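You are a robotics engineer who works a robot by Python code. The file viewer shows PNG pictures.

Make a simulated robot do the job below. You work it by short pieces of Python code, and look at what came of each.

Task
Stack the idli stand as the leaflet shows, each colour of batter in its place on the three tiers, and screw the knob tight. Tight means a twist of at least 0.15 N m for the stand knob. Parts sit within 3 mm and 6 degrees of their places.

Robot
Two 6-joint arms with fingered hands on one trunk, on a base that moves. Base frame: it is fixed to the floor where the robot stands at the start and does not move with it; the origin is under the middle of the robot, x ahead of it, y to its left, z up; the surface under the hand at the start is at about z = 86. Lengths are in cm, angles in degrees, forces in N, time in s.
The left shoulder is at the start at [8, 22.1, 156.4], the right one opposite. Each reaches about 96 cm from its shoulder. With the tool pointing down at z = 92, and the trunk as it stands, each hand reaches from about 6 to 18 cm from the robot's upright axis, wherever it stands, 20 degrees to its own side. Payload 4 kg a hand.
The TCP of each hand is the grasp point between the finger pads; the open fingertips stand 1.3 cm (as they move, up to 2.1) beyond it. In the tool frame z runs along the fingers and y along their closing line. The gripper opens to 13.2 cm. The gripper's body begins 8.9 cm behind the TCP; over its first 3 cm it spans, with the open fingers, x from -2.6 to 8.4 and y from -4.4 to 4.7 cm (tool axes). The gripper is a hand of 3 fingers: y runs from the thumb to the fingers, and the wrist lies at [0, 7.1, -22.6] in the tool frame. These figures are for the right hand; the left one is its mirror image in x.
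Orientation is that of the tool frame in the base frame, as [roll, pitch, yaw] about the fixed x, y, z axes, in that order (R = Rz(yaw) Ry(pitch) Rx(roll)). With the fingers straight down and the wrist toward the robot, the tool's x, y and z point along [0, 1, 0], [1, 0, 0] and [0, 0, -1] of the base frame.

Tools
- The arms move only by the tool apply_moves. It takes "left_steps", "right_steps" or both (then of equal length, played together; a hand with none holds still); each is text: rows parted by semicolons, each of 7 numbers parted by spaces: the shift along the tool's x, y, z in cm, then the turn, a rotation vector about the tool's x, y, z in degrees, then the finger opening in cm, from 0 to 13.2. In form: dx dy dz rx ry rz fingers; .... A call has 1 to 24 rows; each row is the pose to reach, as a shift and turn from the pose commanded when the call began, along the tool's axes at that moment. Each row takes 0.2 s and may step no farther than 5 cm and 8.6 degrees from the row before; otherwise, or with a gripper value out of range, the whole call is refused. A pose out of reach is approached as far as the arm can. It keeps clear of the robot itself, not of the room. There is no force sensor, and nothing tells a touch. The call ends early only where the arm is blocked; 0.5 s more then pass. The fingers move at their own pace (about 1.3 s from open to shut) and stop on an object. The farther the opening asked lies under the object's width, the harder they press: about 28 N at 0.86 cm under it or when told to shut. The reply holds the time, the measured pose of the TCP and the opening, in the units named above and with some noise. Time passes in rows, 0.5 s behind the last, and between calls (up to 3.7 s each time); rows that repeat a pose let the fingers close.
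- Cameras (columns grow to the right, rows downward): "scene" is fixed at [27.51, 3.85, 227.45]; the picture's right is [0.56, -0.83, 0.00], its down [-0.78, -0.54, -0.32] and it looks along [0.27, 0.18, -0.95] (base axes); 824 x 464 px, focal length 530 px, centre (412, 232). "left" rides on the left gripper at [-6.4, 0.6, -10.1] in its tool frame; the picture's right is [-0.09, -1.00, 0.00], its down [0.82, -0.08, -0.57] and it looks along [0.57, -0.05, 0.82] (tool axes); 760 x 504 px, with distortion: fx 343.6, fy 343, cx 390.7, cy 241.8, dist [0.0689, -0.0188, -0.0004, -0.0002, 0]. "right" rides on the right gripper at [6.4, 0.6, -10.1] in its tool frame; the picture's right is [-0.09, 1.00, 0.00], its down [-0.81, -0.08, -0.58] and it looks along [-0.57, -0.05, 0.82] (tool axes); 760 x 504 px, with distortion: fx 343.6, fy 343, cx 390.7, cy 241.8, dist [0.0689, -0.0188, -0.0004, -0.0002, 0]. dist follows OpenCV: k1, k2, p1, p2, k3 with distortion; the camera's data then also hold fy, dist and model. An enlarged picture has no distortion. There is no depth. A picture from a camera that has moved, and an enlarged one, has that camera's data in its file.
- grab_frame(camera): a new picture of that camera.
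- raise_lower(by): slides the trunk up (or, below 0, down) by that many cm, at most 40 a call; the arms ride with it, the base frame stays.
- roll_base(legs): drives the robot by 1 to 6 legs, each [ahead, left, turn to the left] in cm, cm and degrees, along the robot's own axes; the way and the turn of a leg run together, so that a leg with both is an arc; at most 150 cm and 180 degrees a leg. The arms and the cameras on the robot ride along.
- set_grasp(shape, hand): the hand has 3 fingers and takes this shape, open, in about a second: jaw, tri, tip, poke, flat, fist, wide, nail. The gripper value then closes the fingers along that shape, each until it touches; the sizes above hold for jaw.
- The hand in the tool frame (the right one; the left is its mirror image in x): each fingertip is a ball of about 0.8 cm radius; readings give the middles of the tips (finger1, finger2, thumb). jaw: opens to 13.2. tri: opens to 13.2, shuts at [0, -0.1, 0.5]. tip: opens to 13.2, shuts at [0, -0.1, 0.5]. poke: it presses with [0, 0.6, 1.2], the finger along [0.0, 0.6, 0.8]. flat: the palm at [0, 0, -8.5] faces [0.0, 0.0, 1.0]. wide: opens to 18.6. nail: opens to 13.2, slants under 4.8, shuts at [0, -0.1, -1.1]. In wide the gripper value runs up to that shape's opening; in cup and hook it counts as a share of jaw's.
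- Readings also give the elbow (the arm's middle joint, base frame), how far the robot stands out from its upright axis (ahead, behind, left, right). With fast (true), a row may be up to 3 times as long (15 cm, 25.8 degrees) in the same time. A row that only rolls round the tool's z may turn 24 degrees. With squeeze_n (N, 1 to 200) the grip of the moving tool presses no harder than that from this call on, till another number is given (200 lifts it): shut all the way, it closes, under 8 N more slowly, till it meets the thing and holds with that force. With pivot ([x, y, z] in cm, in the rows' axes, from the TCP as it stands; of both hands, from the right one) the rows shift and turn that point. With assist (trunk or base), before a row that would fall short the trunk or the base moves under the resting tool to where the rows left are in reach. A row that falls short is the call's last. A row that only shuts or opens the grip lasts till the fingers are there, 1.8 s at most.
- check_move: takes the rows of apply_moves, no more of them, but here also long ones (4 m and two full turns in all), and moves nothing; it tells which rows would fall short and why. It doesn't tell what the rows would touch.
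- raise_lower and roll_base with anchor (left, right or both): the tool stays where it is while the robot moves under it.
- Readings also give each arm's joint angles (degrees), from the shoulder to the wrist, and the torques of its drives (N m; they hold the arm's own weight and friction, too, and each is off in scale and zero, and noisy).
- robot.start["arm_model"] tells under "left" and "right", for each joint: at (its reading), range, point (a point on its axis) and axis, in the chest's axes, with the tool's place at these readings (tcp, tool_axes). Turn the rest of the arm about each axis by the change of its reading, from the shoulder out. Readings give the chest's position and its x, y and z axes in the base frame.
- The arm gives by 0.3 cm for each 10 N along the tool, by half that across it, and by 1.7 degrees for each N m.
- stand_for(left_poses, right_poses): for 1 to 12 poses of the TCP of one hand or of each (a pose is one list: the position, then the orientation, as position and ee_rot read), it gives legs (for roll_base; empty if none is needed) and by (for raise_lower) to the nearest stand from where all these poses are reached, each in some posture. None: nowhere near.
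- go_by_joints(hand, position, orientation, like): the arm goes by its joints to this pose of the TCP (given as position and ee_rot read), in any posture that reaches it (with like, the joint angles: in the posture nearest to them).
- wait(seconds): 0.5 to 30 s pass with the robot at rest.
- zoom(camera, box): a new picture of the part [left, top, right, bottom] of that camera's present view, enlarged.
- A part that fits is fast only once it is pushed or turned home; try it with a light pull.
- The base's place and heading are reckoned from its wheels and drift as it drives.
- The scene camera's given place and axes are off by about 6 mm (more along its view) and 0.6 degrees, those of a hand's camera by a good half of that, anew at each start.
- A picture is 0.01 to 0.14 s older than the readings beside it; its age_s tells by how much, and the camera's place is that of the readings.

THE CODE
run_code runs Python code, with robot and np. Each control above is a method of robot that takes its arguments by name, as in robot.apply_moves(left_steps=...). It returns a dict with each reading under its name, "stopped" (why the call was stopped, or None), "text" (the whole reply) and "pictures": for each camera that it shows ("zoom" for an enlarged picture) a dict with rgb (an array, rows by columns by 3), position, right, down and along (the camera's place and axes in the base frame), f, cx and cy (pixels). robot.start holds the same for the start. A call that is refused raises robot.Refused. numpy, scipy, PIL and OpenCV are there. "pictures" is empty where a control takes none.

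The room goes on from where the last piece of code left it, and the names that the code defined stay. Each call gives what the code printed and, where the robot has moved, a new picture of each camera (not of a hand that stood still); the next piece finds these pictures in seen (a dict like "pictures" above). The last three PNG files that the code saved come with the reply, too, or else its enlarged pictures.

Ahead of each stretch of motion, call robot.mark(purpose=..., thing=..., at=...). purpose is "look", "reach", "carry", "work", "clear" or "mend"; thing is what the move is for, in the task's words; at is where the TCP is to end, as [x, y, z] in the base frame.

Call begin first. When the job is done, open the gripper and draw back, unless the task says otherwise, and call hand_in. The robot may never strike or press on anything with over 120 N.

Request:
begin()

```text
The code runs in /workdir/runs/start0.
t: 0.0
left_position: [72.83, 22.09, 103.36]
left_ee_rot: [151.4, 0.0, 90.1]
left_grip_width: 13.19
left_shape: jaw
left_fingertips: [[-1.23, 7.47, 0.49], [1.21, 7.37, 0.51], [0.0, -7.47, 0.36]]
left_joint angles: [0.0, 36.7, 0.0, 56.6, 0.0, -104.5, 0.0]
left_joint torques: [-0.28, 19.26, -0.66, 7.37, -0.04, 0.01, 0.04]
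left_elbow: [33.56, 21.76, 128.2]
right_position: [56.62, 3.58, 98.74]
right_ee_rot: [-179.8, -0.1, 90.0]
right_grip_width: 13.2
right_shape: jaw
right_fingertips: [[1.24, 7.43, 0.55], [-1.12, 7.42, 0.47], [-0.05, -7.45, 0.44]]
right_joint angles: [-24.9, 42.2, 0.0, 37.6, 17.4, -115.8, 27.4]
right_joint torques: [-1.49, 21.4, 0.2, 8.26, 0.26, -0.48, 0.22]
right_elbow: [33.51, -10.47, 131.13]
trunk travel left (down, up): [-81.7, 2.3]
robot x, y, heading: [-0.18, 0.04, 0.0]
stands out: [80.7, 29.0, 29.4, 31.5]
chest position: [0.59, 0.15, 156.38]
chest axes: [[1.0, 0.0, -0.0035], [0.0, 1.0, -0.0007], [0.0035, 0.0007, 1.0]]
at 0 s; pictures: scene, right, left
```

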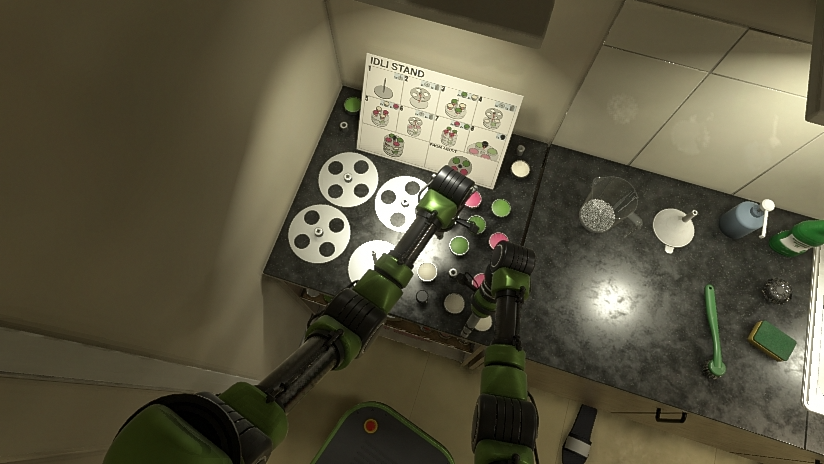

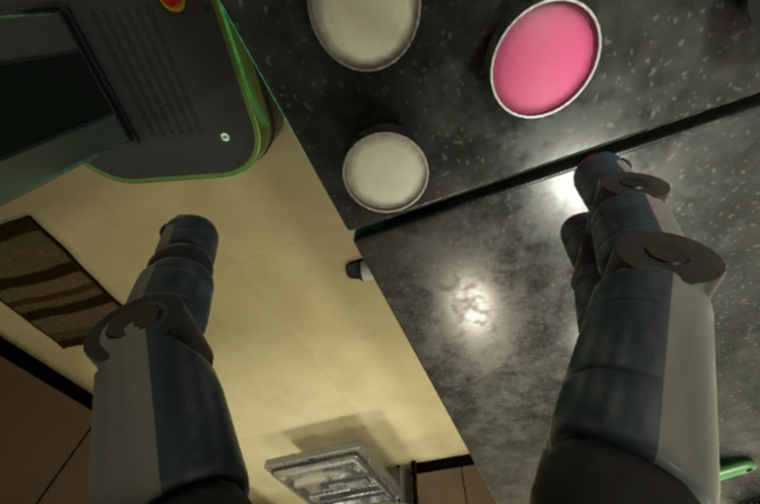

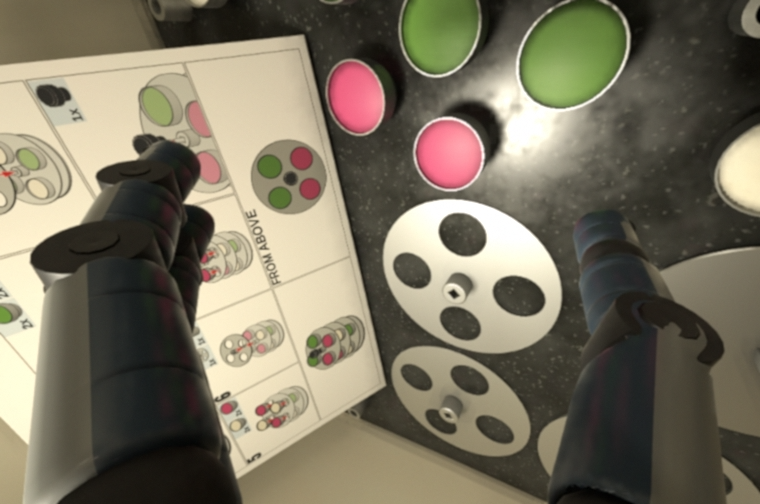

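```python
from PIL import Image
import cv2
def save(p,name,scale=1):
    im=Image.fromarray(p['rgb'] if isinstance(p,dict) else p)
    if scale!=1: im=im.resize((int(im.width*scale),int(im.height*scale)),Image.LANCZOS)
    im.save(name)
print(robot.start.keys())
r=robot.zoom(camera='scene',box=[350,45,530,195]); z1=r['pictures']['zoom']; print(z1['rgb'].shape, {k:v for k,v in z1.items() if k!='rgb'})
save(z1,'a.png')
r=robot.zoom(camera='scene',box=[270,130,550,340]); z2=r['pictures']['zoom']; save(z2,'b.png')
print(robot.start['arm_model'])
```

```text
dict_keys(['stopped', 'text', 't', 'left_position', 'left_ee_rot', 'left_grip_width', 'left_shape', 'left_fingertips', 'left_joint angles', 'left_joint torques', 'left_elbow', 'right_position', 'right_ee_rot', 'right_grip_width', 'right_shape', 'right_fingertips', 'right_joint angles', 'right_joint torques', 'right_elbow', 'trunk travel left (down, up)', 'robot x, y, heading', 'stands out', 'chest position', 'chest axes', 'pictures', 'arm_model'])
(464, 824, 3) {'position': array([ 27.51,   3.85, 227.45]), 'right': array([ 0.565 , -0.8251,  0.    ]), 'down': array([-0.7812, -0.535 , -0.3217]), 'along': array([ 0.2654,  0.1818, -0.9468]), 'f': 1639.1, 'cx': 325.4, 'cy': 578.5, 'age_s': 0.109}
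{'left': {'at': [0.0, 36.67, 0.0, 56.64, -0.01, -104.52, -0.04], 'range': [[-107.0, 107.0], [-66.0, 124.0], [0.0, 0.0], [2.0, 147.0], [-164.0, 164.0], [-115.0, 115.0], [-172.0, 172.0]], 'point': [[7.41, 21.96, 10.42], [7.45, 21.97, 0.06], [14.2, 21.97, -8.94], [32.98, 21.99, -27.66], [44.14, 21.99, -30.78], [67.35, 21.99, -29.36], [66.02, 21.99, -36.23]], 'axis': [[-0.0035, -0.0007, 1.0], [0.0, -1.0, -0.0007], [0.0, 0.0, 0.0], [0.0, -1.0, -0.0007], [-0.9981, 0.0001, -0.0613], [0.0, -1.0, -0.0009], [0.191, -0.0009, 0.9816]], 'slides': [False, False, False, False, False, False, False], 'tcp': [72.1, 22.0, -52.52], 'tool_axes': [[0.0007, 1.0, 0.0008], [0.8747, -0.001, 0.4847], [0.4847, 0.0003, -0.8747]]}, 'right': {'at': [-24.88, 42.19, 0.0, 37.57, 17.43, -115.83, 27.39], 'range': [[-107.0, 107.0], [-66.0, 124.0], [0.0, 0.0], [2.0, 147.0], [-164.0, 164.0], [-115.0, 115.0], [-172.0, 172.0]], 'point': [[7.41, -22.21, 10.39], [7.45, -22.2, 0.02], [14.33, -19.01, -8.28], [32.93, -10.4, -25.11], [42.11, -6.15, -30.76], [62.88, 3.49, -34.81], [58.42, 3.49, -40.2]], 'axis': [[0.0035, 0.0007, -1.0], [0.4208, -0.9072, 0.0008], [0.0, 0.0, 0.0], [0.4208, -0.9072, 0.0008], [0.8933, 0.4142, -0.1744], [0.3542, -0.8877, -0.2942], [-0.6383, 0.0005, -0.7698]], 'slides': [False, False, False, False, False, False, False], 'tcp': [55.95, 3.5, -57.41], 'tool_axes': [[0.0, 1.0, 0.0006], [1.0, 0.0, 0.0058], [0.0058, 0.0006, -1.0]]}}
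at 0 s; pictures: a.png, b.png
```

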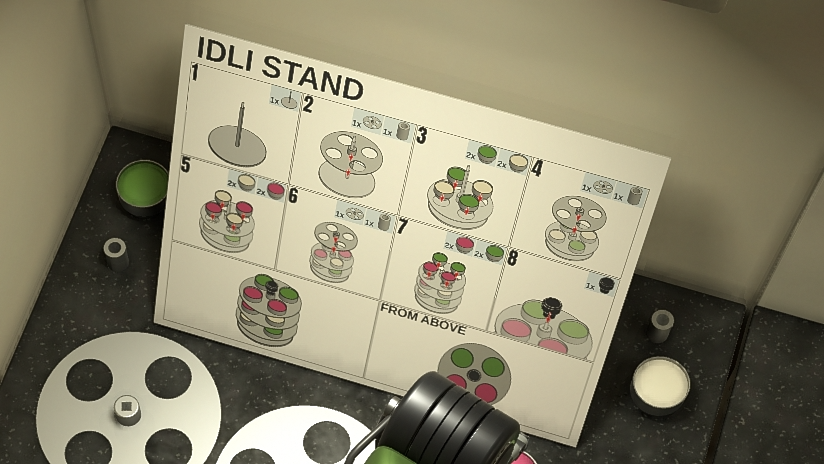

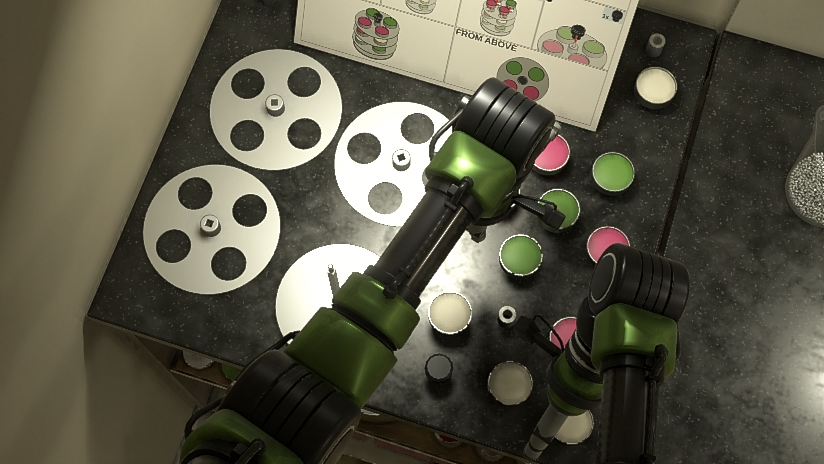

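```python
def zoom(cam,box,name=None,scale=1):
    r=robot.zoom(camera=cam,box=box); z=r['pictures']['zoom']
    if name: save(z,name,scale)
    return z
zoom('scene',[360,55,450,115],'a.png',1.6)
zoom('scene',[430,75,520,135],'b.png',1.6)
zoom('scene',[355,90,445,165],'c.png',1.6)
```

```text
at 0 s; pictures: a.png, b.png, c.png
```

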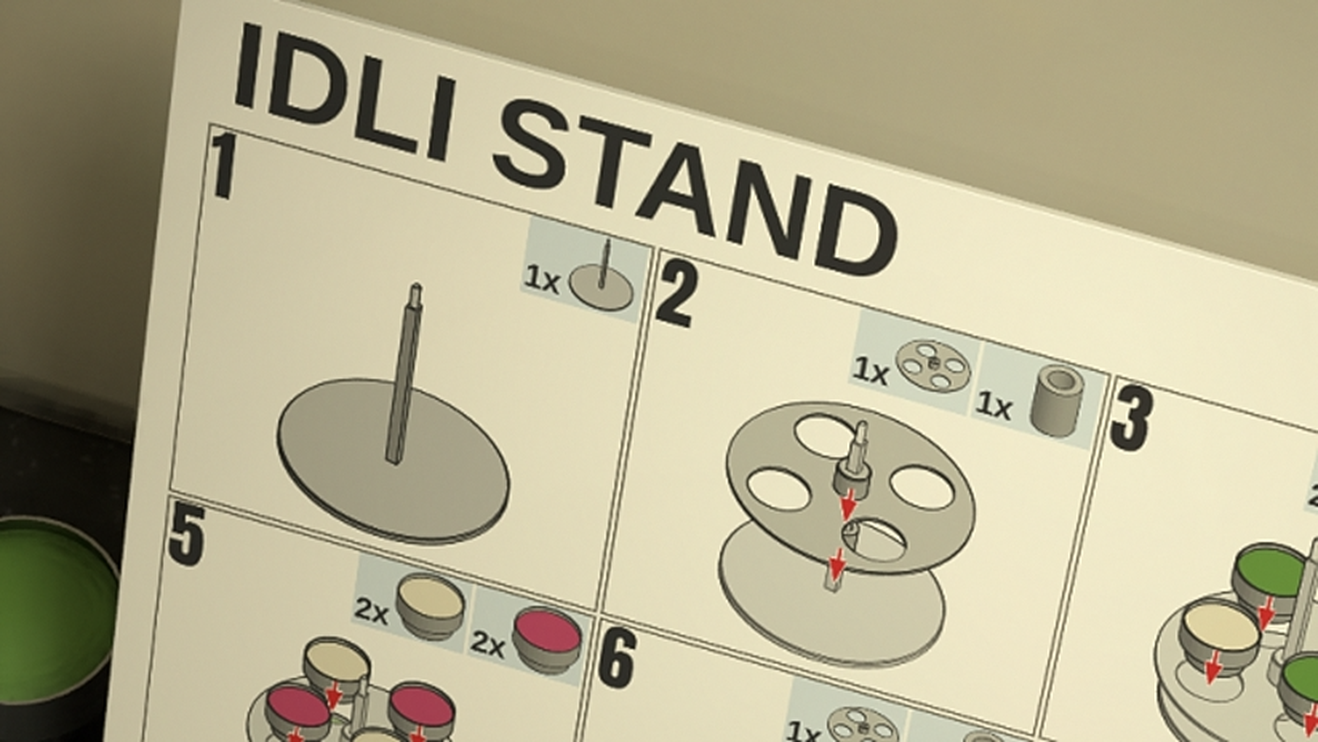

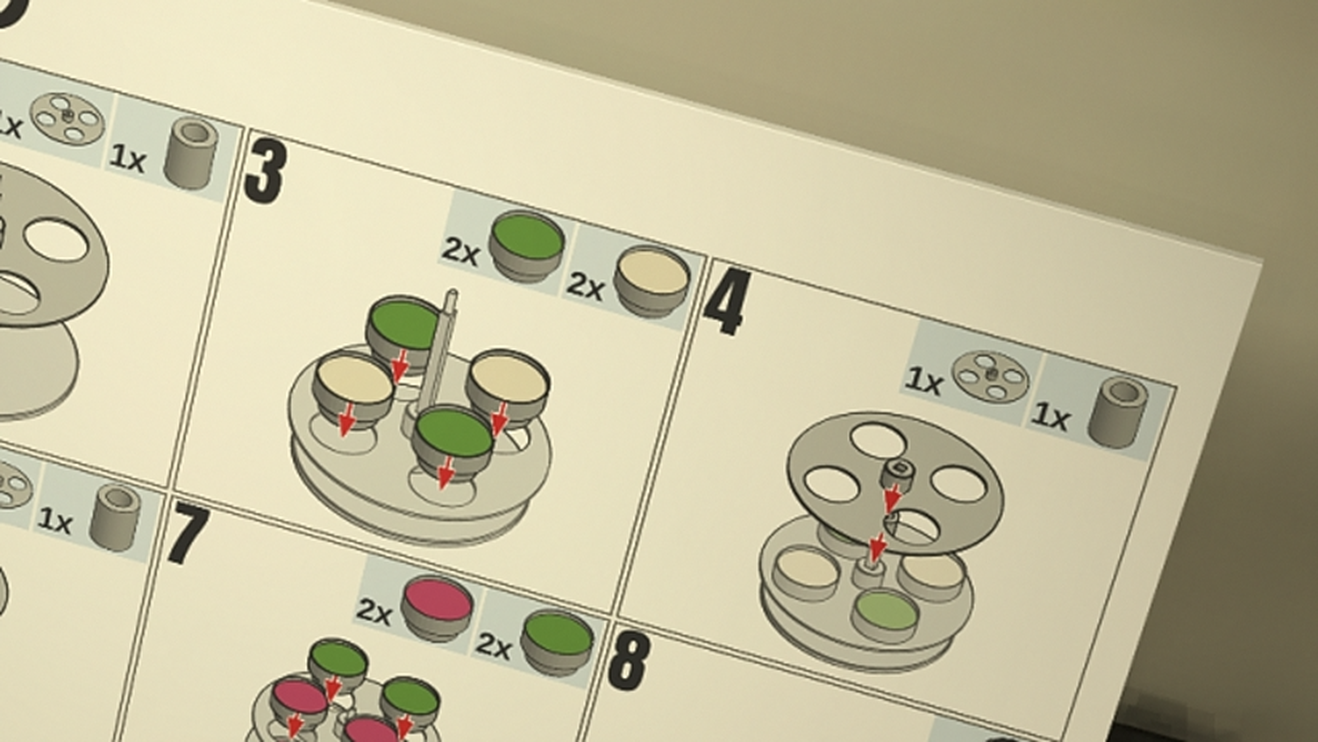

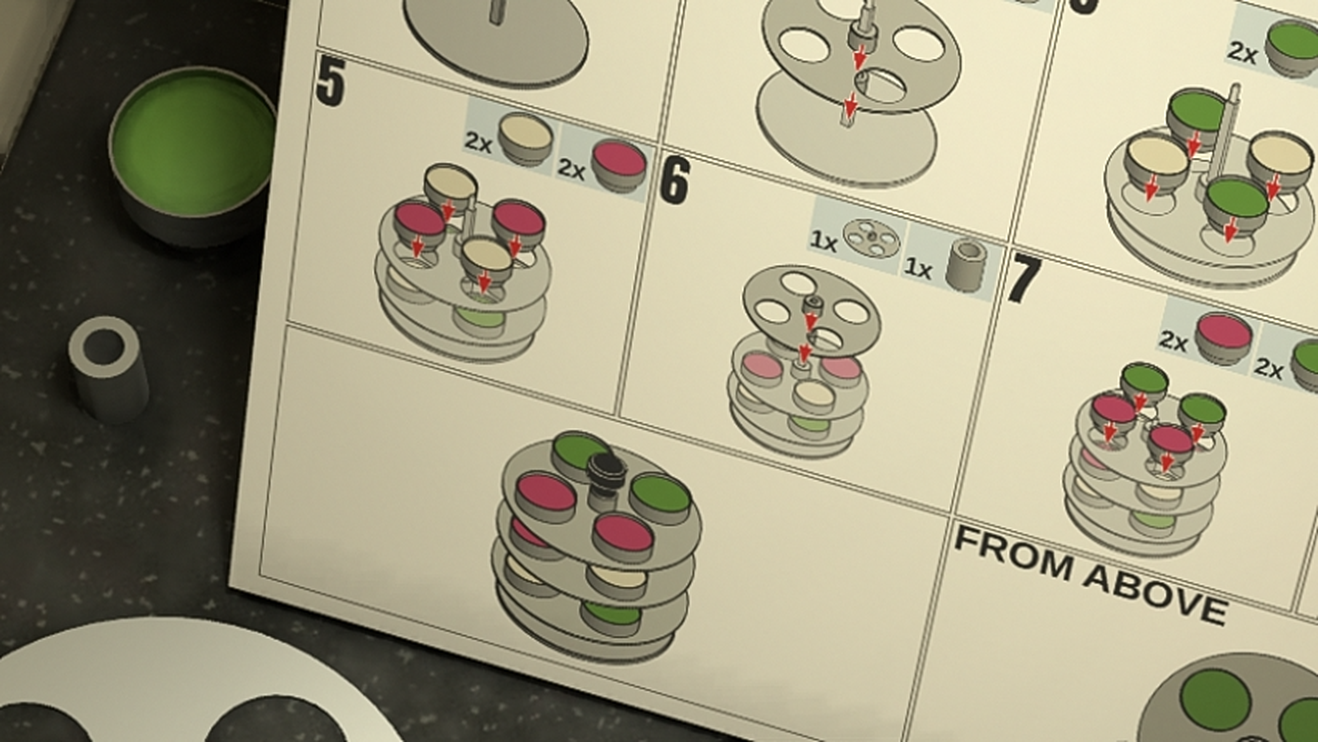

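```python
zoom('scene',[425,110,515,185],'a.png',1.6)
zoom('left',[90,60,390,260],'b.png',1.6)
zoom('left',[150,200,400,480],'c.png',1.6)
```

```text
at 0 s; pictures: a.png, b.png, c.png
```

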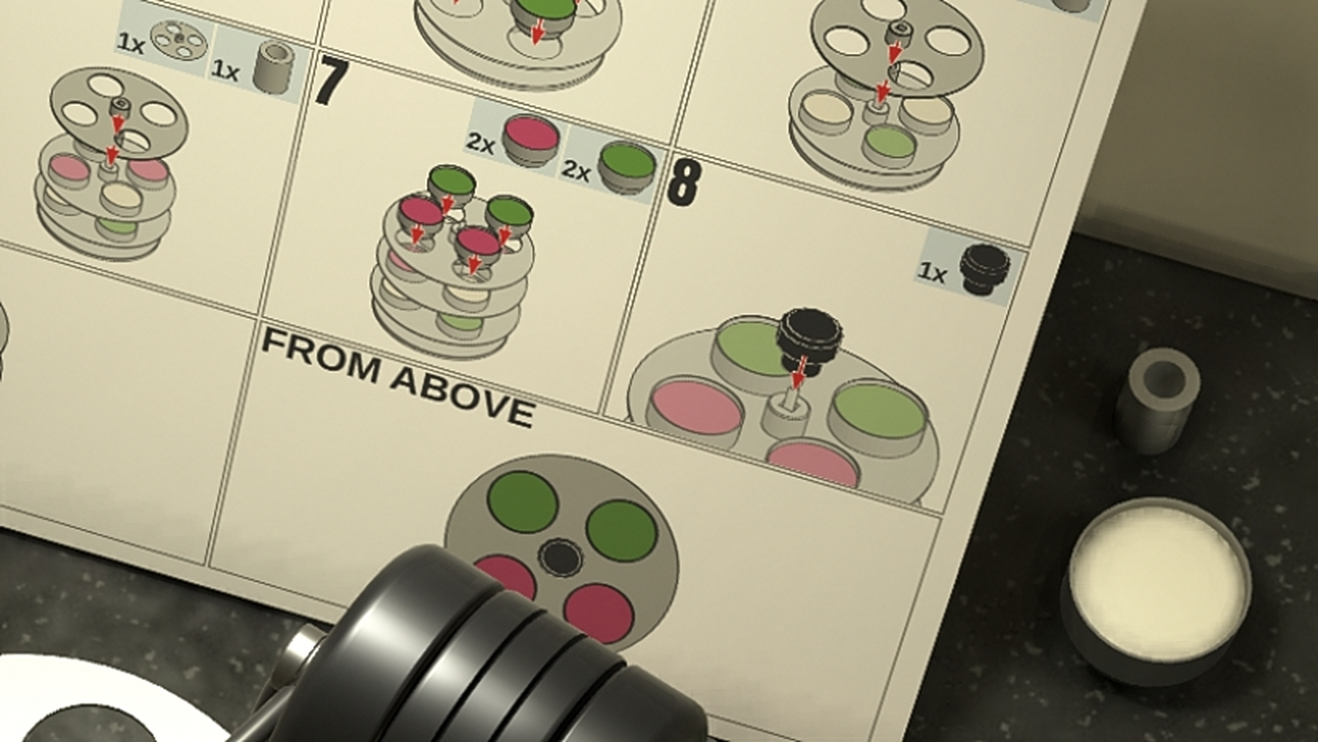

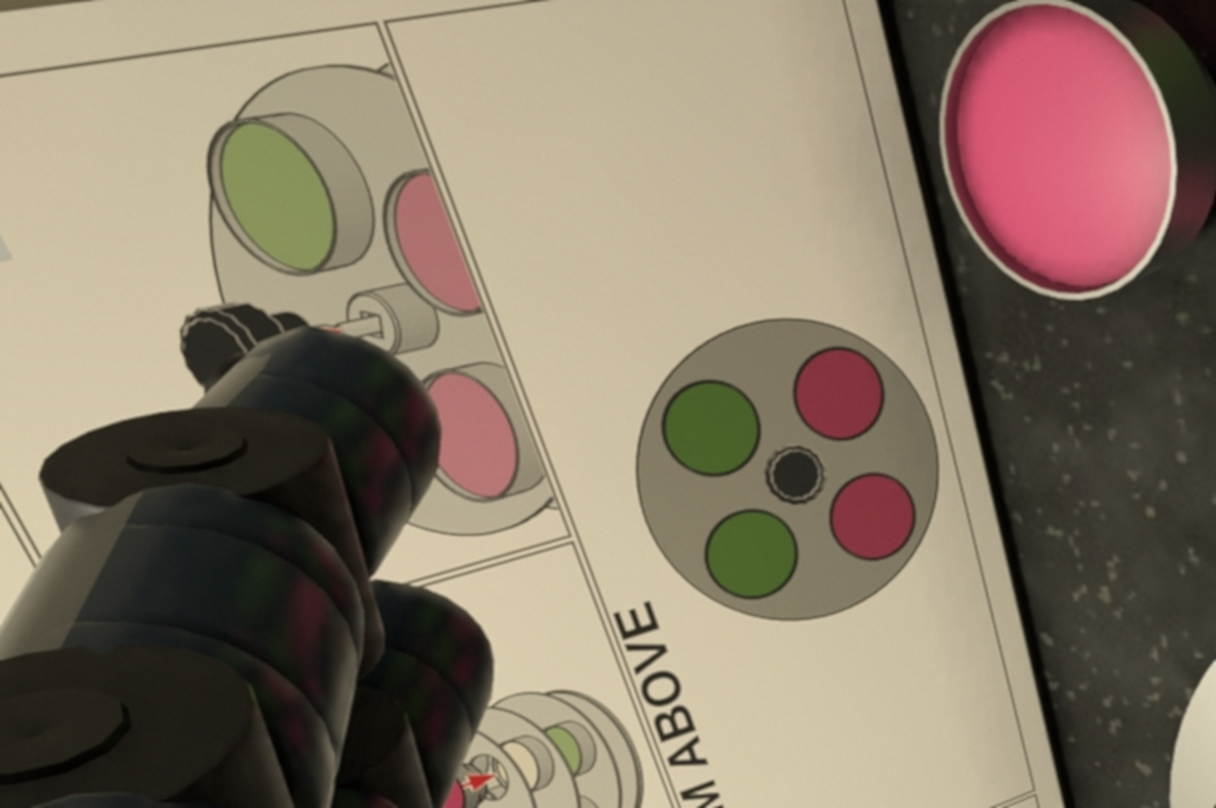

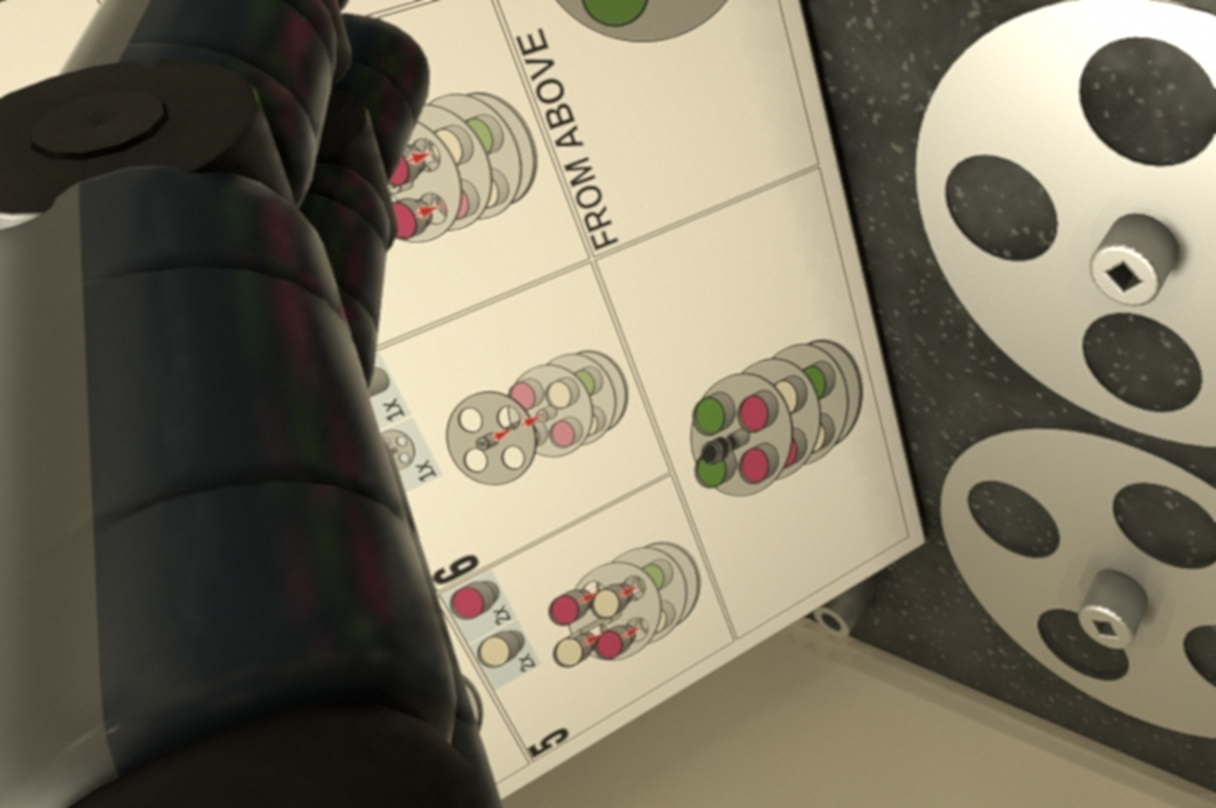

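```python
zoom('scene',[280,145,400,270],'a.png',1.6)
zoom('scene',[340,225,450,315],'b.png',1.6)
zoom('scene',[410,185,530,340],'c.png',1.6)
```

```text
at 0 s; pictures: a.png, b.png, c.png
```

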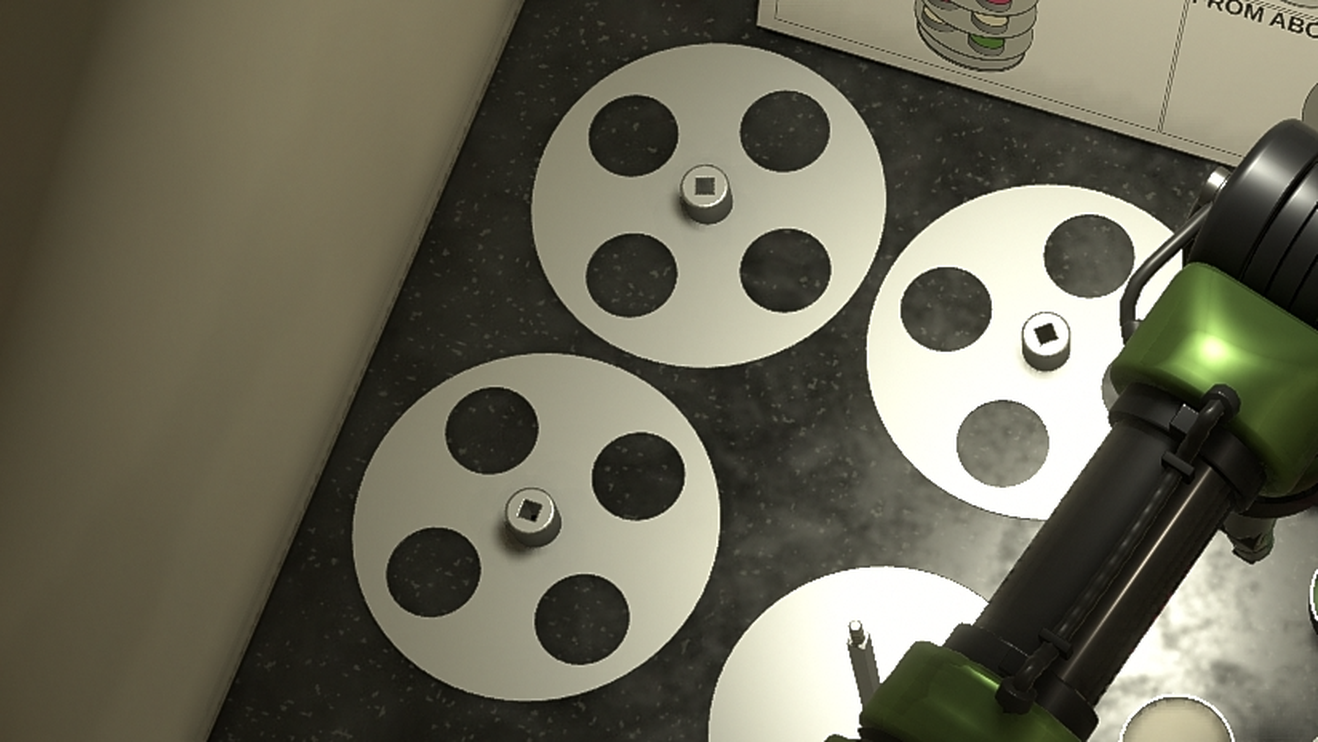

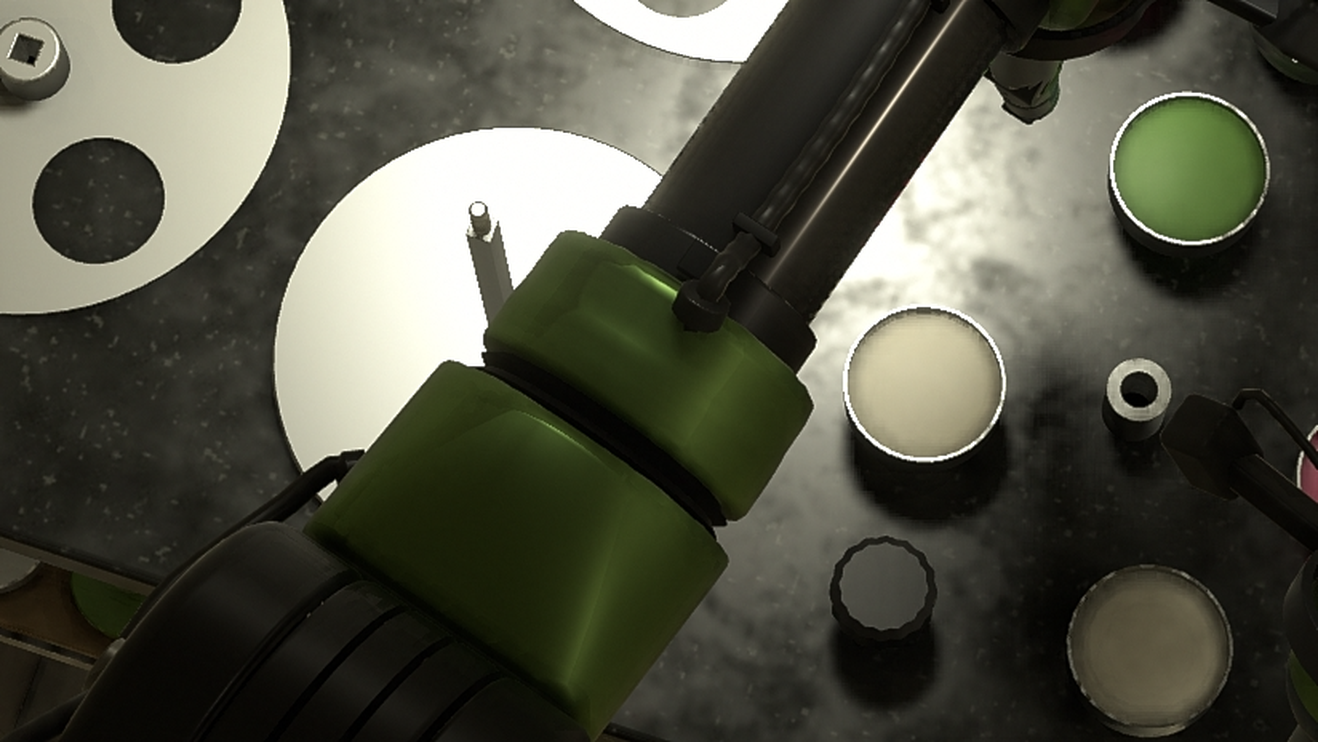

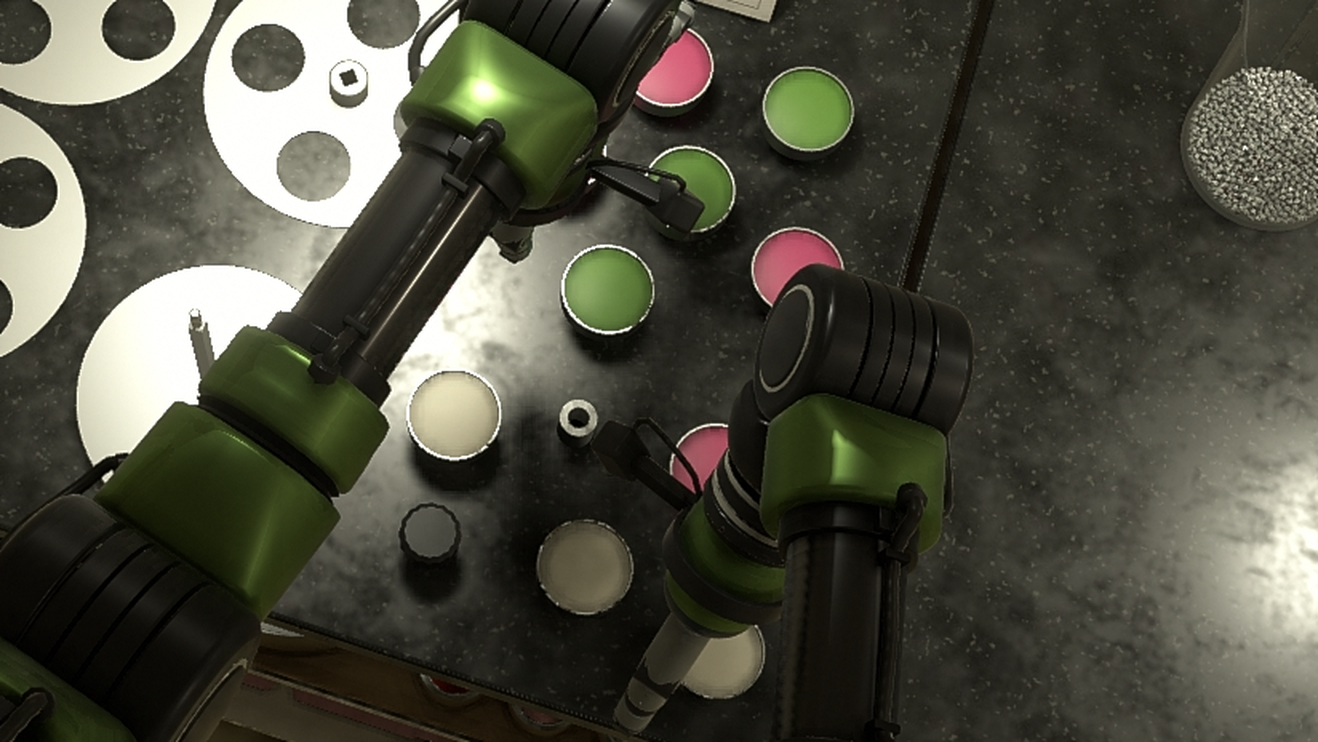

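```python
from scipy.spatial.transform import Rotation as Rot
from scipy.optimize import least_squares
np.set_printoptions(precision=2,suppress=True,linewidth=160)
S0=robot.start['pictures']
for k,v in S0.items(): print(k,{a:b for a,b in v.items() if a!='rgb'})
def ray(p,u,v):
    u=np.atleast_1d(np.asarray(u,float)); v=np.atleast_1d(np.asarray(v,float))
    fx=p['f']; fy=p.get('fy',fx)
    if p.get('dist') is not None:
        K=np.array([[fx,0,p['cx']],[0,fy,p['cy']],[0,0,1]])
        n=cv2.undistortPoints(np.stack([u,v],1).reshape(-1,1,2),K,np.array(p['dist'],float)).reshape(-1,2)
        x,y=n[:,0],n[:,1]
    else: x=(u-p['cx'])/fx; y=(v-p['cy'])/fy
    return x[:,None]*np.array(p['right'])+y[:,None]*np.array(p['down'])+np.array(p['along'])
def hit(p,u,v,z):
    d=ray(p,u,v); c=np.array(p['position']); t=(z-c[2])/d[:,2]
    return np.squeeze(c+d*t[:,None])
def proj(p,X):
    X=np.atleast_2d(np.asarray(X,float))-np.array(p['position'])
    x=X@np.array(p['right']); y=X@np.array(p['down']); z=X@np.array(p['along'])
    x=x/z;y=y/z
    if p.get('dist') is not None:
        k1,k2,p1,p2,k3=p['dist']; r2=x*x+y*y; g=1+k1*r2+k2*r2**2+k3*r2**3
        x,y=x*g+2*p1*x*y+p2*(r2+2*x*x), y*g+p1*(r2+2*y*y)+2*p2*x*y
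    return np.squeeze(np.stack([x*p['f']+p['cx'],y*p.get('fy',p['f'])+p['cy']],1))
sc=S0['scene']
for n,(u,v,z) in dict(P1=(319,233,86),P2=(348,179,86),P3=(405,204,86),base=(378,270,86.5),g1=(352,104,89),g2=(501,207,89),g3=(478,225,89),g4=(459,245,89),p1=(473,199,89),p2=(499,240,89),p3=(479,281,89),w1=(520,169,89),w2=(428,271,89),w3=(454,303,89),w4=(483,322,89),s1=(343,124,89),s2=(521,148,89),s3=(453,271,89),knob=(422,296,89),cFL=(263,273,86),cBL=(343,86,86),cBR=(549,143,86),cFR=(492,347,86),lBL=(357,149,86),lBR=(493,188,86)).items():
    print(n,hit(sc,u,v,z))
```

```text
scene {'position': array([ 27.51,   3.85, 227.45]), 'right': array([ 0.56, -0.83,  0.  ]), 'down': array([-0.78, -0.54, -0.32]), 'along': array([ 0.27,  0.18, -0.95]), 'f': 529.9, 'cx': 412.0, 'cy': 232.0, 'age_s': 0.109}
right {'position': array([ 57.21,  10.12, 108.68]), 'right': array([ 1.  , -0.09, -0.  ]), 'down': array([-0.07, -0.81,  0.58]), 'along': array([-0.05, -0.57, -0.82]), 'f': 343.6, 'cx': 390.7, 'cy': 241.8, 'fy': 343.0, 'dist': array([ 0.07, -0.02, -0.  , -0.  ,  0.  ]), 'model': 'radial', 'age_s': 0.12}
left {'position': array([ 68.59,  15.65, 112.6 ]), 'right': array([-0.87, -0.09, -0.48]), 'down': array([-0.34,  0.81,  0.47]), 'along': array([ 0.34,  0.57, -0.74]), 'f': 343.6, 'cx': 390.7, 'cy': 241.8, 'fy': 343.0, 'dist': array([ 0.07, -0.02, -0.  , -0.  ,  0.  ]), 'model': 'radial', 'age_s': 0.12}
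P1 [52.11 52.46 86.  ]
P2 [70.09 55.65 86.  ]
P3 [73.03 37.47 86.  ]
base [52.67 32.39 86.5 ]
g1 [89.66 68.28 89.  ]
g2 [86.53 14.02 89.  ]
g3 [78.35 16.5  89.  ]
g4 [70.49 17.7  89.  ]
p1 [84.14 21.8  89.  ]
p2 [77.9   9.42 89.  ]
p3 [65.02  7.82 89.  ]
w1 [99.65 15.62 89.  ]
w2 [59.6  20.61 89.  ]
w3 [56.25 10.1  89.  ]
w4 [56.32  1.14 89.  ]
s1 [82.66 66.42 89.  ]
s2 [105.63  18.82  89.  ]
s3 [63.41 15.06 89.  ]
knob [53.03 18.12 89.  ]
cFL [34.22 58.06 86.  ]
cBL [94.61 75.82 86.  ]
cBR [113.49  13.09  86.  ]
cFR [52.72 -4.34 86.  ]
lBL [79.44 59.27 86.  ]
lBR [91.56 19.24 86.  ]
at 0 s; pictures: none, as the robot has not moved
```

```python
zoom('scene',[250,0,620,210],'a.png',1.5)
zoom('scene',[250,260,560,464],'b.png',1.5)
zoom('scene',[310,70,400,150],'c.png',1.5)
```

```text
at 0 s; pictures: a.png, b.png, c.png
```

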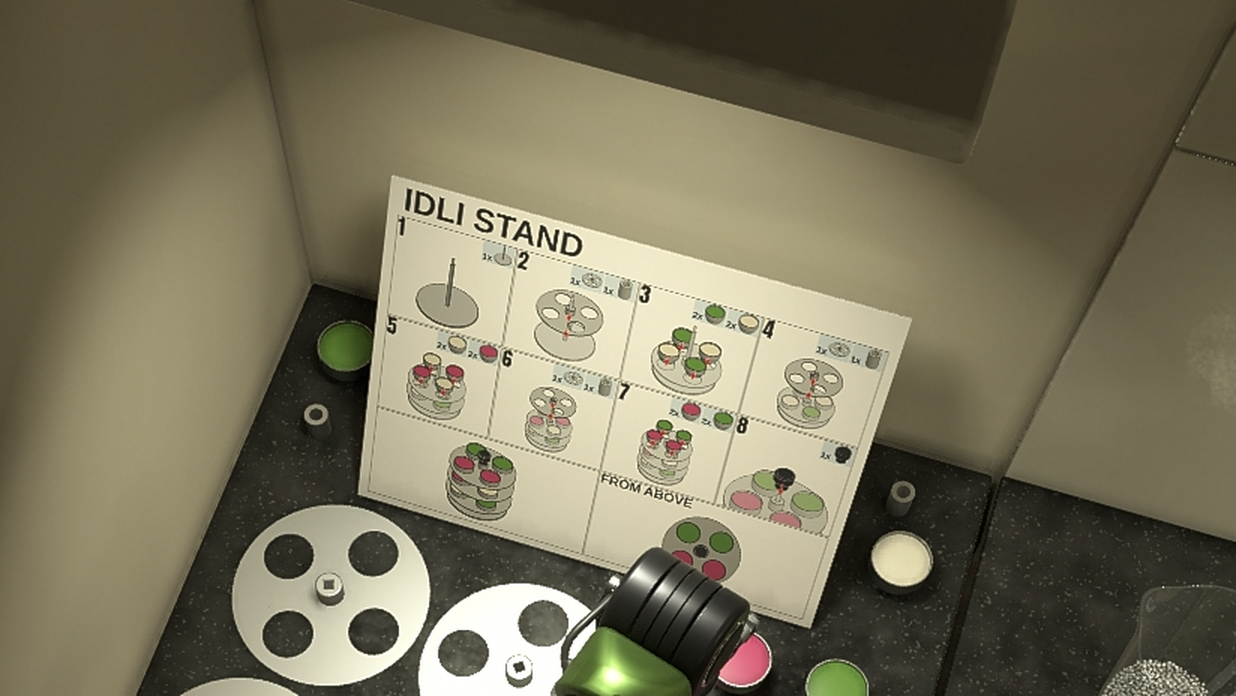

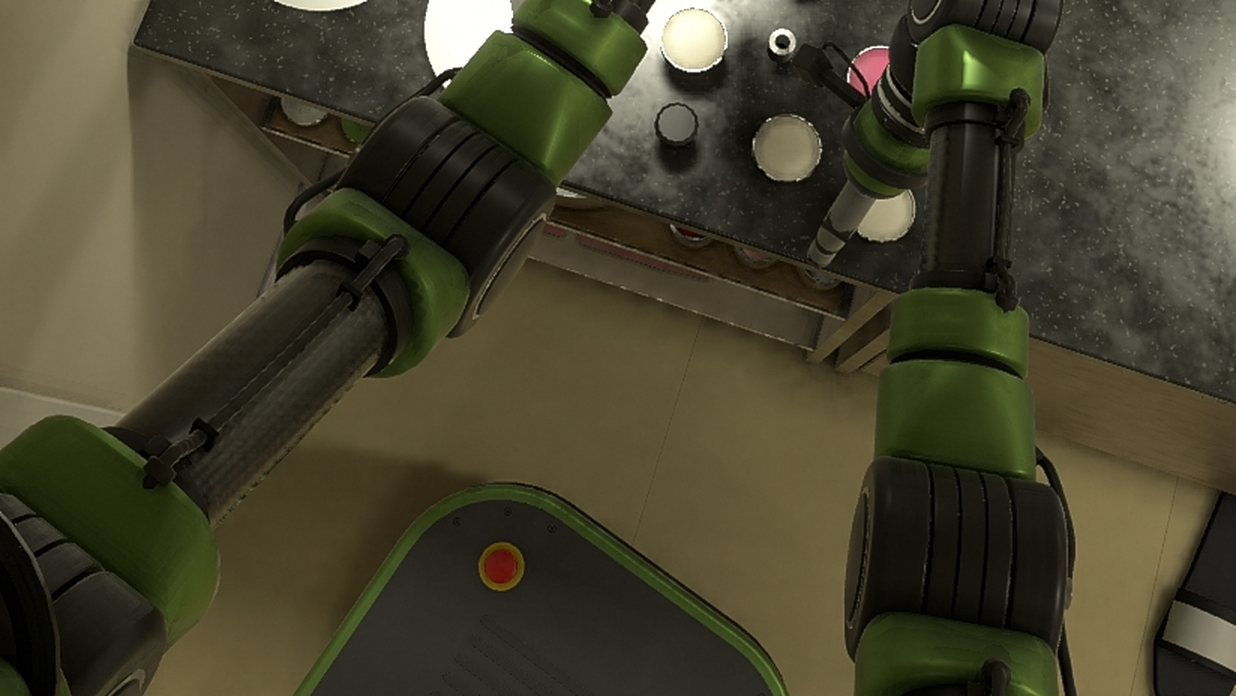

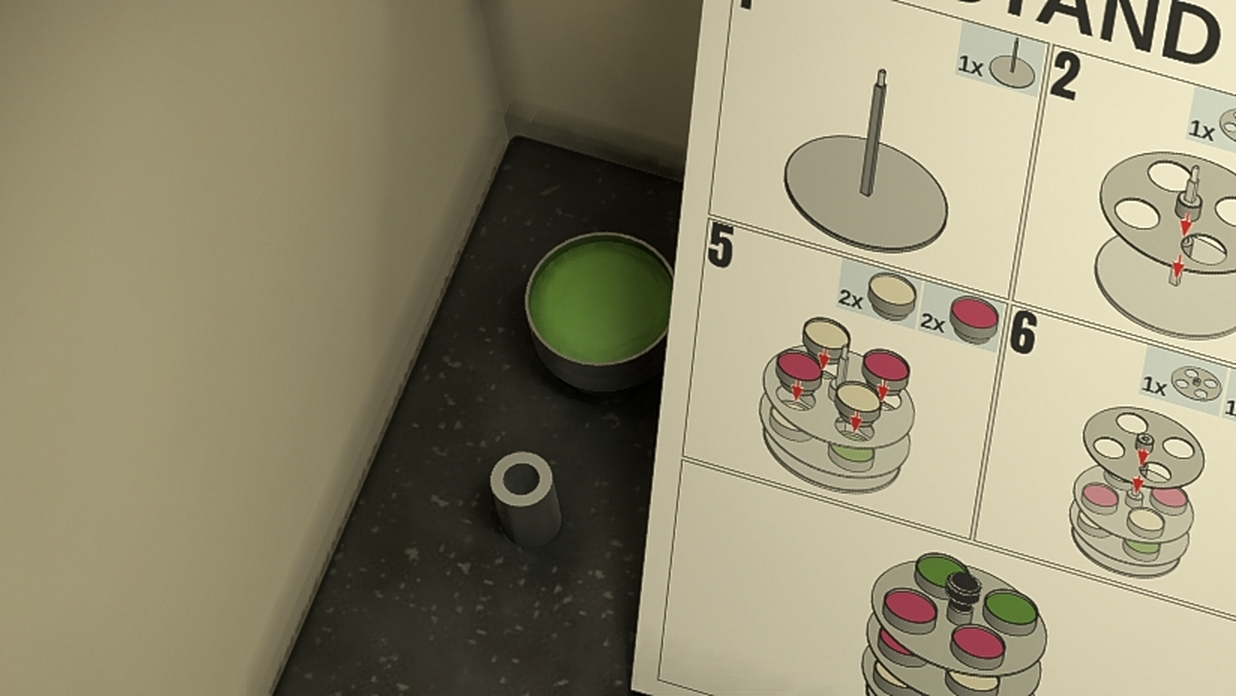

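```python
import time
from scipy.ndimage import map_coordinates, gaussian_filter
def circ(c,r,n=72,a0=0,a1=360):
    a=np.radians(np.linspace(a0,a1,n,endpoint=False)); return np.array(c,float)+r*np.stack([np.cos(a),np.sin(a),0*a],1)
def zoom_at(cam,X,half,name=None,scale=1,ref=None):
    # enlarge the view of cam about the 3D point X (half = half height of the box in px)
    p=ref if ref is not None else robot.grab_frame(camera=cam)['pictures'][cam]
    u,v=proj(p,X); H,W=p['rgb'].shape[:2]; hw=half*W/H
    u=np.clip(u,hw,W-hw); v=np.clip(v,half,H-half)
    return zoom(cam,[int(round(u-hw)),int(round(v-half)),int(round(u+hw)),int(round(v+half))],name,scale)
def edge_pts(p,c,r,w,sign=-1,n=120,a0=0,a1=360,sm=0.8,ch=None,minmag=2.0):
    # radial edge search about a horizontal circle; sign -1: bright inside, dark outside
    g=p['rgb'].astype(float); g=g.mean(2) if ch is None else g@np.array(ch,float)
    g=gaussian_filter(g,sm); H,W=g.shape
    rs=np.linspace(r-w,r+w,81); out=[]
    for a in np.radians(np.linspace(a0,a1,n,endpoint=False)):
        P=np.array(c,float)+rs[:,None]*np.array([np.cos(a),np.sin(a),0]); uv=proj(p,P)
        if uv.min()<1 or uv[:,0].max()>W-2 or uv[:,1].max()>H-2: continue
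        val=map_coordinates(g,[uv[:,1],uv[:,0]],order=3,prefilter=False); ds=np.linalg.norm(uv[1]-uv[0])
        d=np.gradient(val)/ds; d=np.abs(d) if sign==0 else d*sign
        i=np.argmax(d)
        if i<2 or i>78 or d[i]<minmag: continue
        den=d[i-1]-2*d[i]+d[i+1]; off=0.5*(d[i-1]-d[i+1])/den if den!=0 else 0
        out.append(uv[i]+off*(uv[i+1]-uv[i-1])/2)
    return np.array(out)
def fit_circle(p,uv,z,r=None,tol=0.04):
    P=hit(p,uv[:,0],uv[:,1],z)[:,:2]; rng=np.random.default_rng(0); best=None
    for _ in range(300):
        q=P[rng.choice(len(P),3,replace=False)]; A=np.c_[2*q,np.ones(3)]
        try: s=np.linalg.solve(A,(q**2).sum(1))
        except: continue
        R=np.sqrt(max(s[2]+s[0]**2+s[1]**2,0))
        if r is not None and abs(R-r)>0.25*r: continue
        inl=np.abs(np.linalg.norm(P-s[:2],axis=1)-R)<tol
        if best is None or inl.sum()>best[0].sum(): best=(inl,s[:2],R)
    inl,c,R=best
    for _ in range(3):
        s=least_squares(lambda x:np.linalg.norm(P[inl]-x[:2],axis=1)-x[2],[*c,R]).x; c,R=s[:2],s[2]
        inl=np.abs(np.linalg.norm(P-c,axis=1)-R)<tol
    return np.array([*c,z]),R,uv[inl]
def find_circle(p,c,r,w,sign=-1,tol=0.04,it=2,**k):
    for i in range(it):
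        uv=edge_pts(p,c,r,w if i==0 else min(w,max(0.12,4*tol)),sign,**k); c,r,inl=fit_circle(p,uv,c[2],r,tol)
    return c,r,inl
def draw(p,items,name,scale=1):
    im=p['rgb'].copy()
    if scale!=1: im=cv2.resize(im,None,fx=scale,fy=scale,interpolation=cv2.INTER_CUBIC)
    for uv,col in items:
        for q in np.atleast_2d(uv):
            if np.all(np.abs(q)<1e4): cv2.circle(im,(int(round(((q[0]+.5)*scale-.5)*16)),int(round(((q[1]+.5)*scale-.5)*16))),14,col,-1,cv2.LINE_AA,4)
    if name: Image.fromarray(im).save(name)
    return im
rough=dict(P1=[52.11,52.46,86.2],P2=[70.09,55.65,86.2],P3=[73.03,37.47,86.2],base=[52.67,32.39,86.5])
ZS={}
ims=[]
for n,c in rough.items():
    z=zoom_at('scene',c,39,ref=sc); ZS[n]=z
    cc,R,inl=find_circle(z,c,8.2,1.0); print(n,cc,R,len(inl))
    ims.append(draw(z,[(inl,(255,0,0))],None))
Image.fromarray(np.vstack([np.hstack(ims[:2]),np.hstack(ims[2:])])).save('a.png')
```

```text
P1 [52.08 52.29 86.2 ] 8.69486919489365 120
P2 [70.07 55.5  86.2 ] 8.691520171283228 120
P3 [73.08 37.44 86.2 ] 8.683508878703213 83
base [53.03 33.   86.5 ] 7.882624975939222 55
at 0 s; pictures: a.png
```

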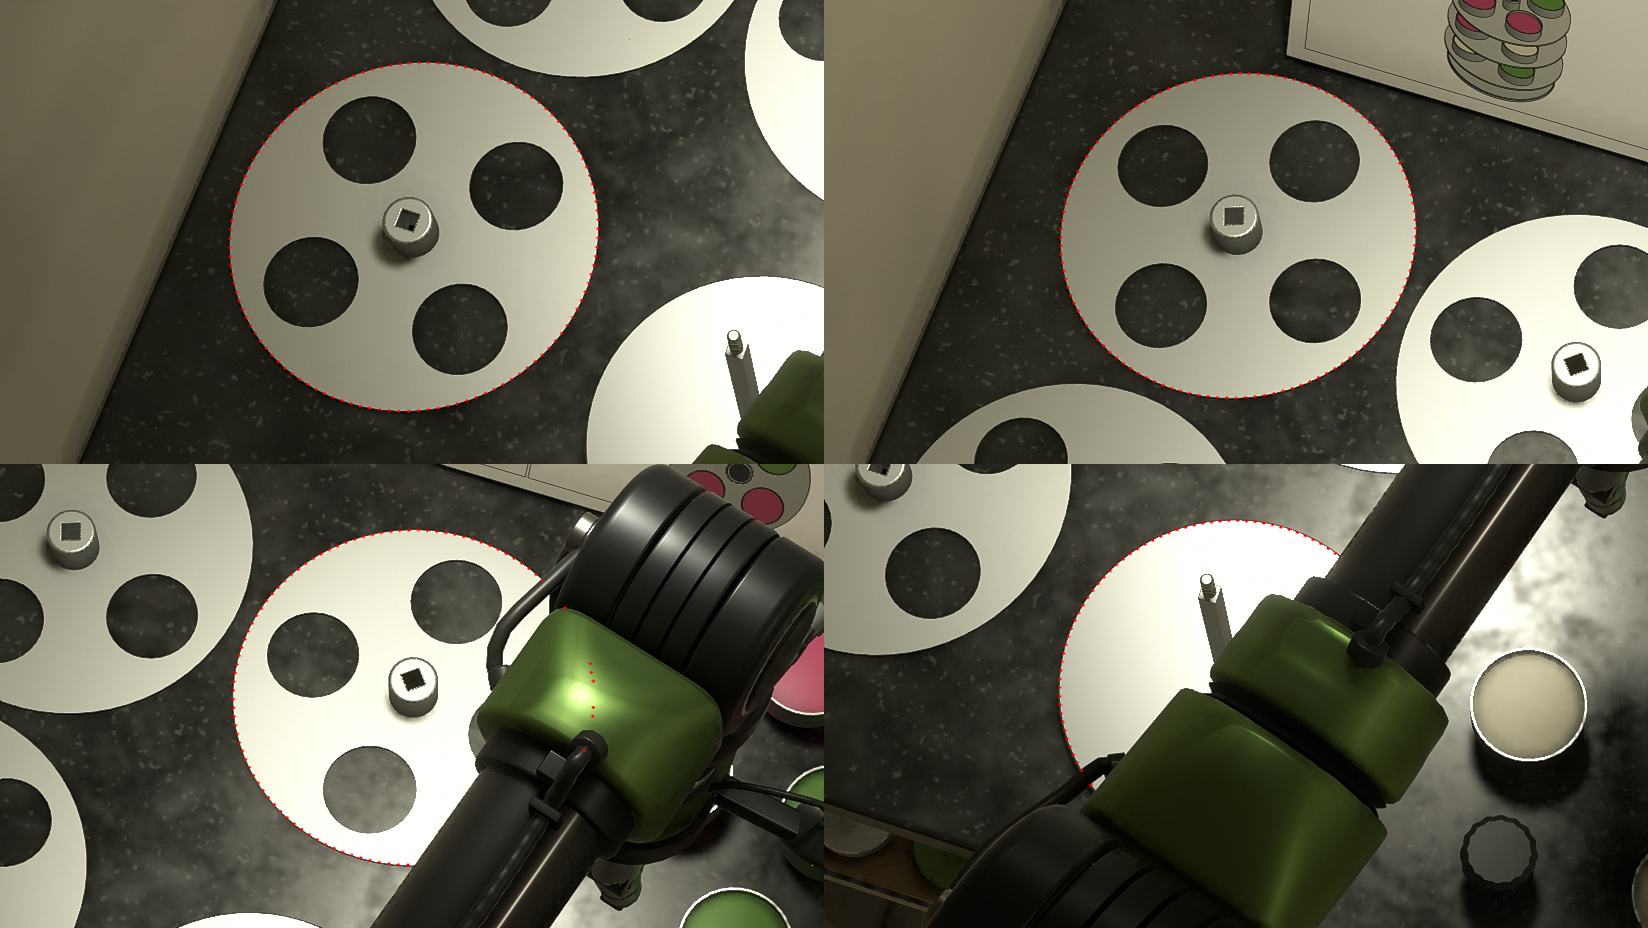

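```python
PC={}
holes_px=dict(P1=[(369,140),(516,186),(459,329),(311,282)],P2=[(338,166),(490,161),(491,301),(337,305)],P3=[(313,191),(456,138),(369,325)])
for n in ['P1','P2','P3']:
    z=ZS[n]; cc,R,inl=find_circle(z,rough[n],8.7,0.5); PC[n]=dict(c=cc,h=[])
    for uv in holes_px[n]:
        c0=hit(z,*uv,86.2); h,r,inl=find_circle(z,c0,2.25,0.4,sign=1)
        d=h-cc; print(n,h,round(r,3),len(inl),round(np.hypot(*d[:2]),3),round(np.degrees(np.arctan2(d[1],d[0]))%90,2)); PC[n]['h'].append(h)
def height_over(p,u,v,xy):
    d=ray(p,u,v)[0]; c=np.array(p['position']); t=((np.array(xy[:2])-c[:2])@d[:2])/(d[:2]@d[:2]); X=c+t*d; return X[2],np.linalg.norm(X[:2]-xy[:2])
print('rod tip',height_over(ZS['base'],1206.5-824,579.5-464,np.array([53.03,33.0])))
print('shoulder',height_over(ZS['base'],1210.5-824,594-464,np.array([53.03,33.0])))
print('hub',height_over(ZS['P2'],1234-824,215.5,PC['P2']['c']))
def crop(p,box,name,scale):
    im=Image.fromarray(p['rgb']).crop(box); im=im.resize((int(im.width*scale),int(im.height*scale)),Image.BICUBIC); im.save(name)
crop(ZS['base'],(340,90,440,200),'a.png',8)
zoom('left',[380,190,580,360],'b.png',1.6)
zoom('right',[300,0,620,220],'c.png',1.6)
```

```text
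P1 [54.62 56.94 86.2 ] 2.227 120 5.296 61.39
P1 [56.72 49.76 86.2 ] 2.225 120 5.293 61.34
P1 [49.54 47.65 86.2 ] 2.226 120 5.295 61.39
P1 [47.44 54.83 86.2 ] 2.228 120 5.293 61.32
P2 [70.86 60.73 86.2 ] 2.226 120 5.295 81.35
P2 [75.3 54.7 86.2] 2.226 120 5.291 81.34
P2 [69.27 50.26 86.2 ] 2.225 120 5.296 81.38
P2 [64.84 56.29 86.2 ] 2.227 120 5.289 81.34
P3 [72.03 42.62 86.2 ] 2.225 120 5.285 11.37
P3 [78.26 38.47 86.2 ] 2.225 120 5.283 11.28
P3 [67.89 36.39 86.2 ] 2.228 120 5.289 11.44
rod tip (np.float64(102.90487750782478), np.float64(0.06775152850861255))
shoulder (np.float64(100.78544788273976), np.float64(0.08813021723413586))
hub (np.float64(88.12961262463475), np.float64(0.03170671756043691))
at 0 s; pictures: a.png, b.png, c.png
```

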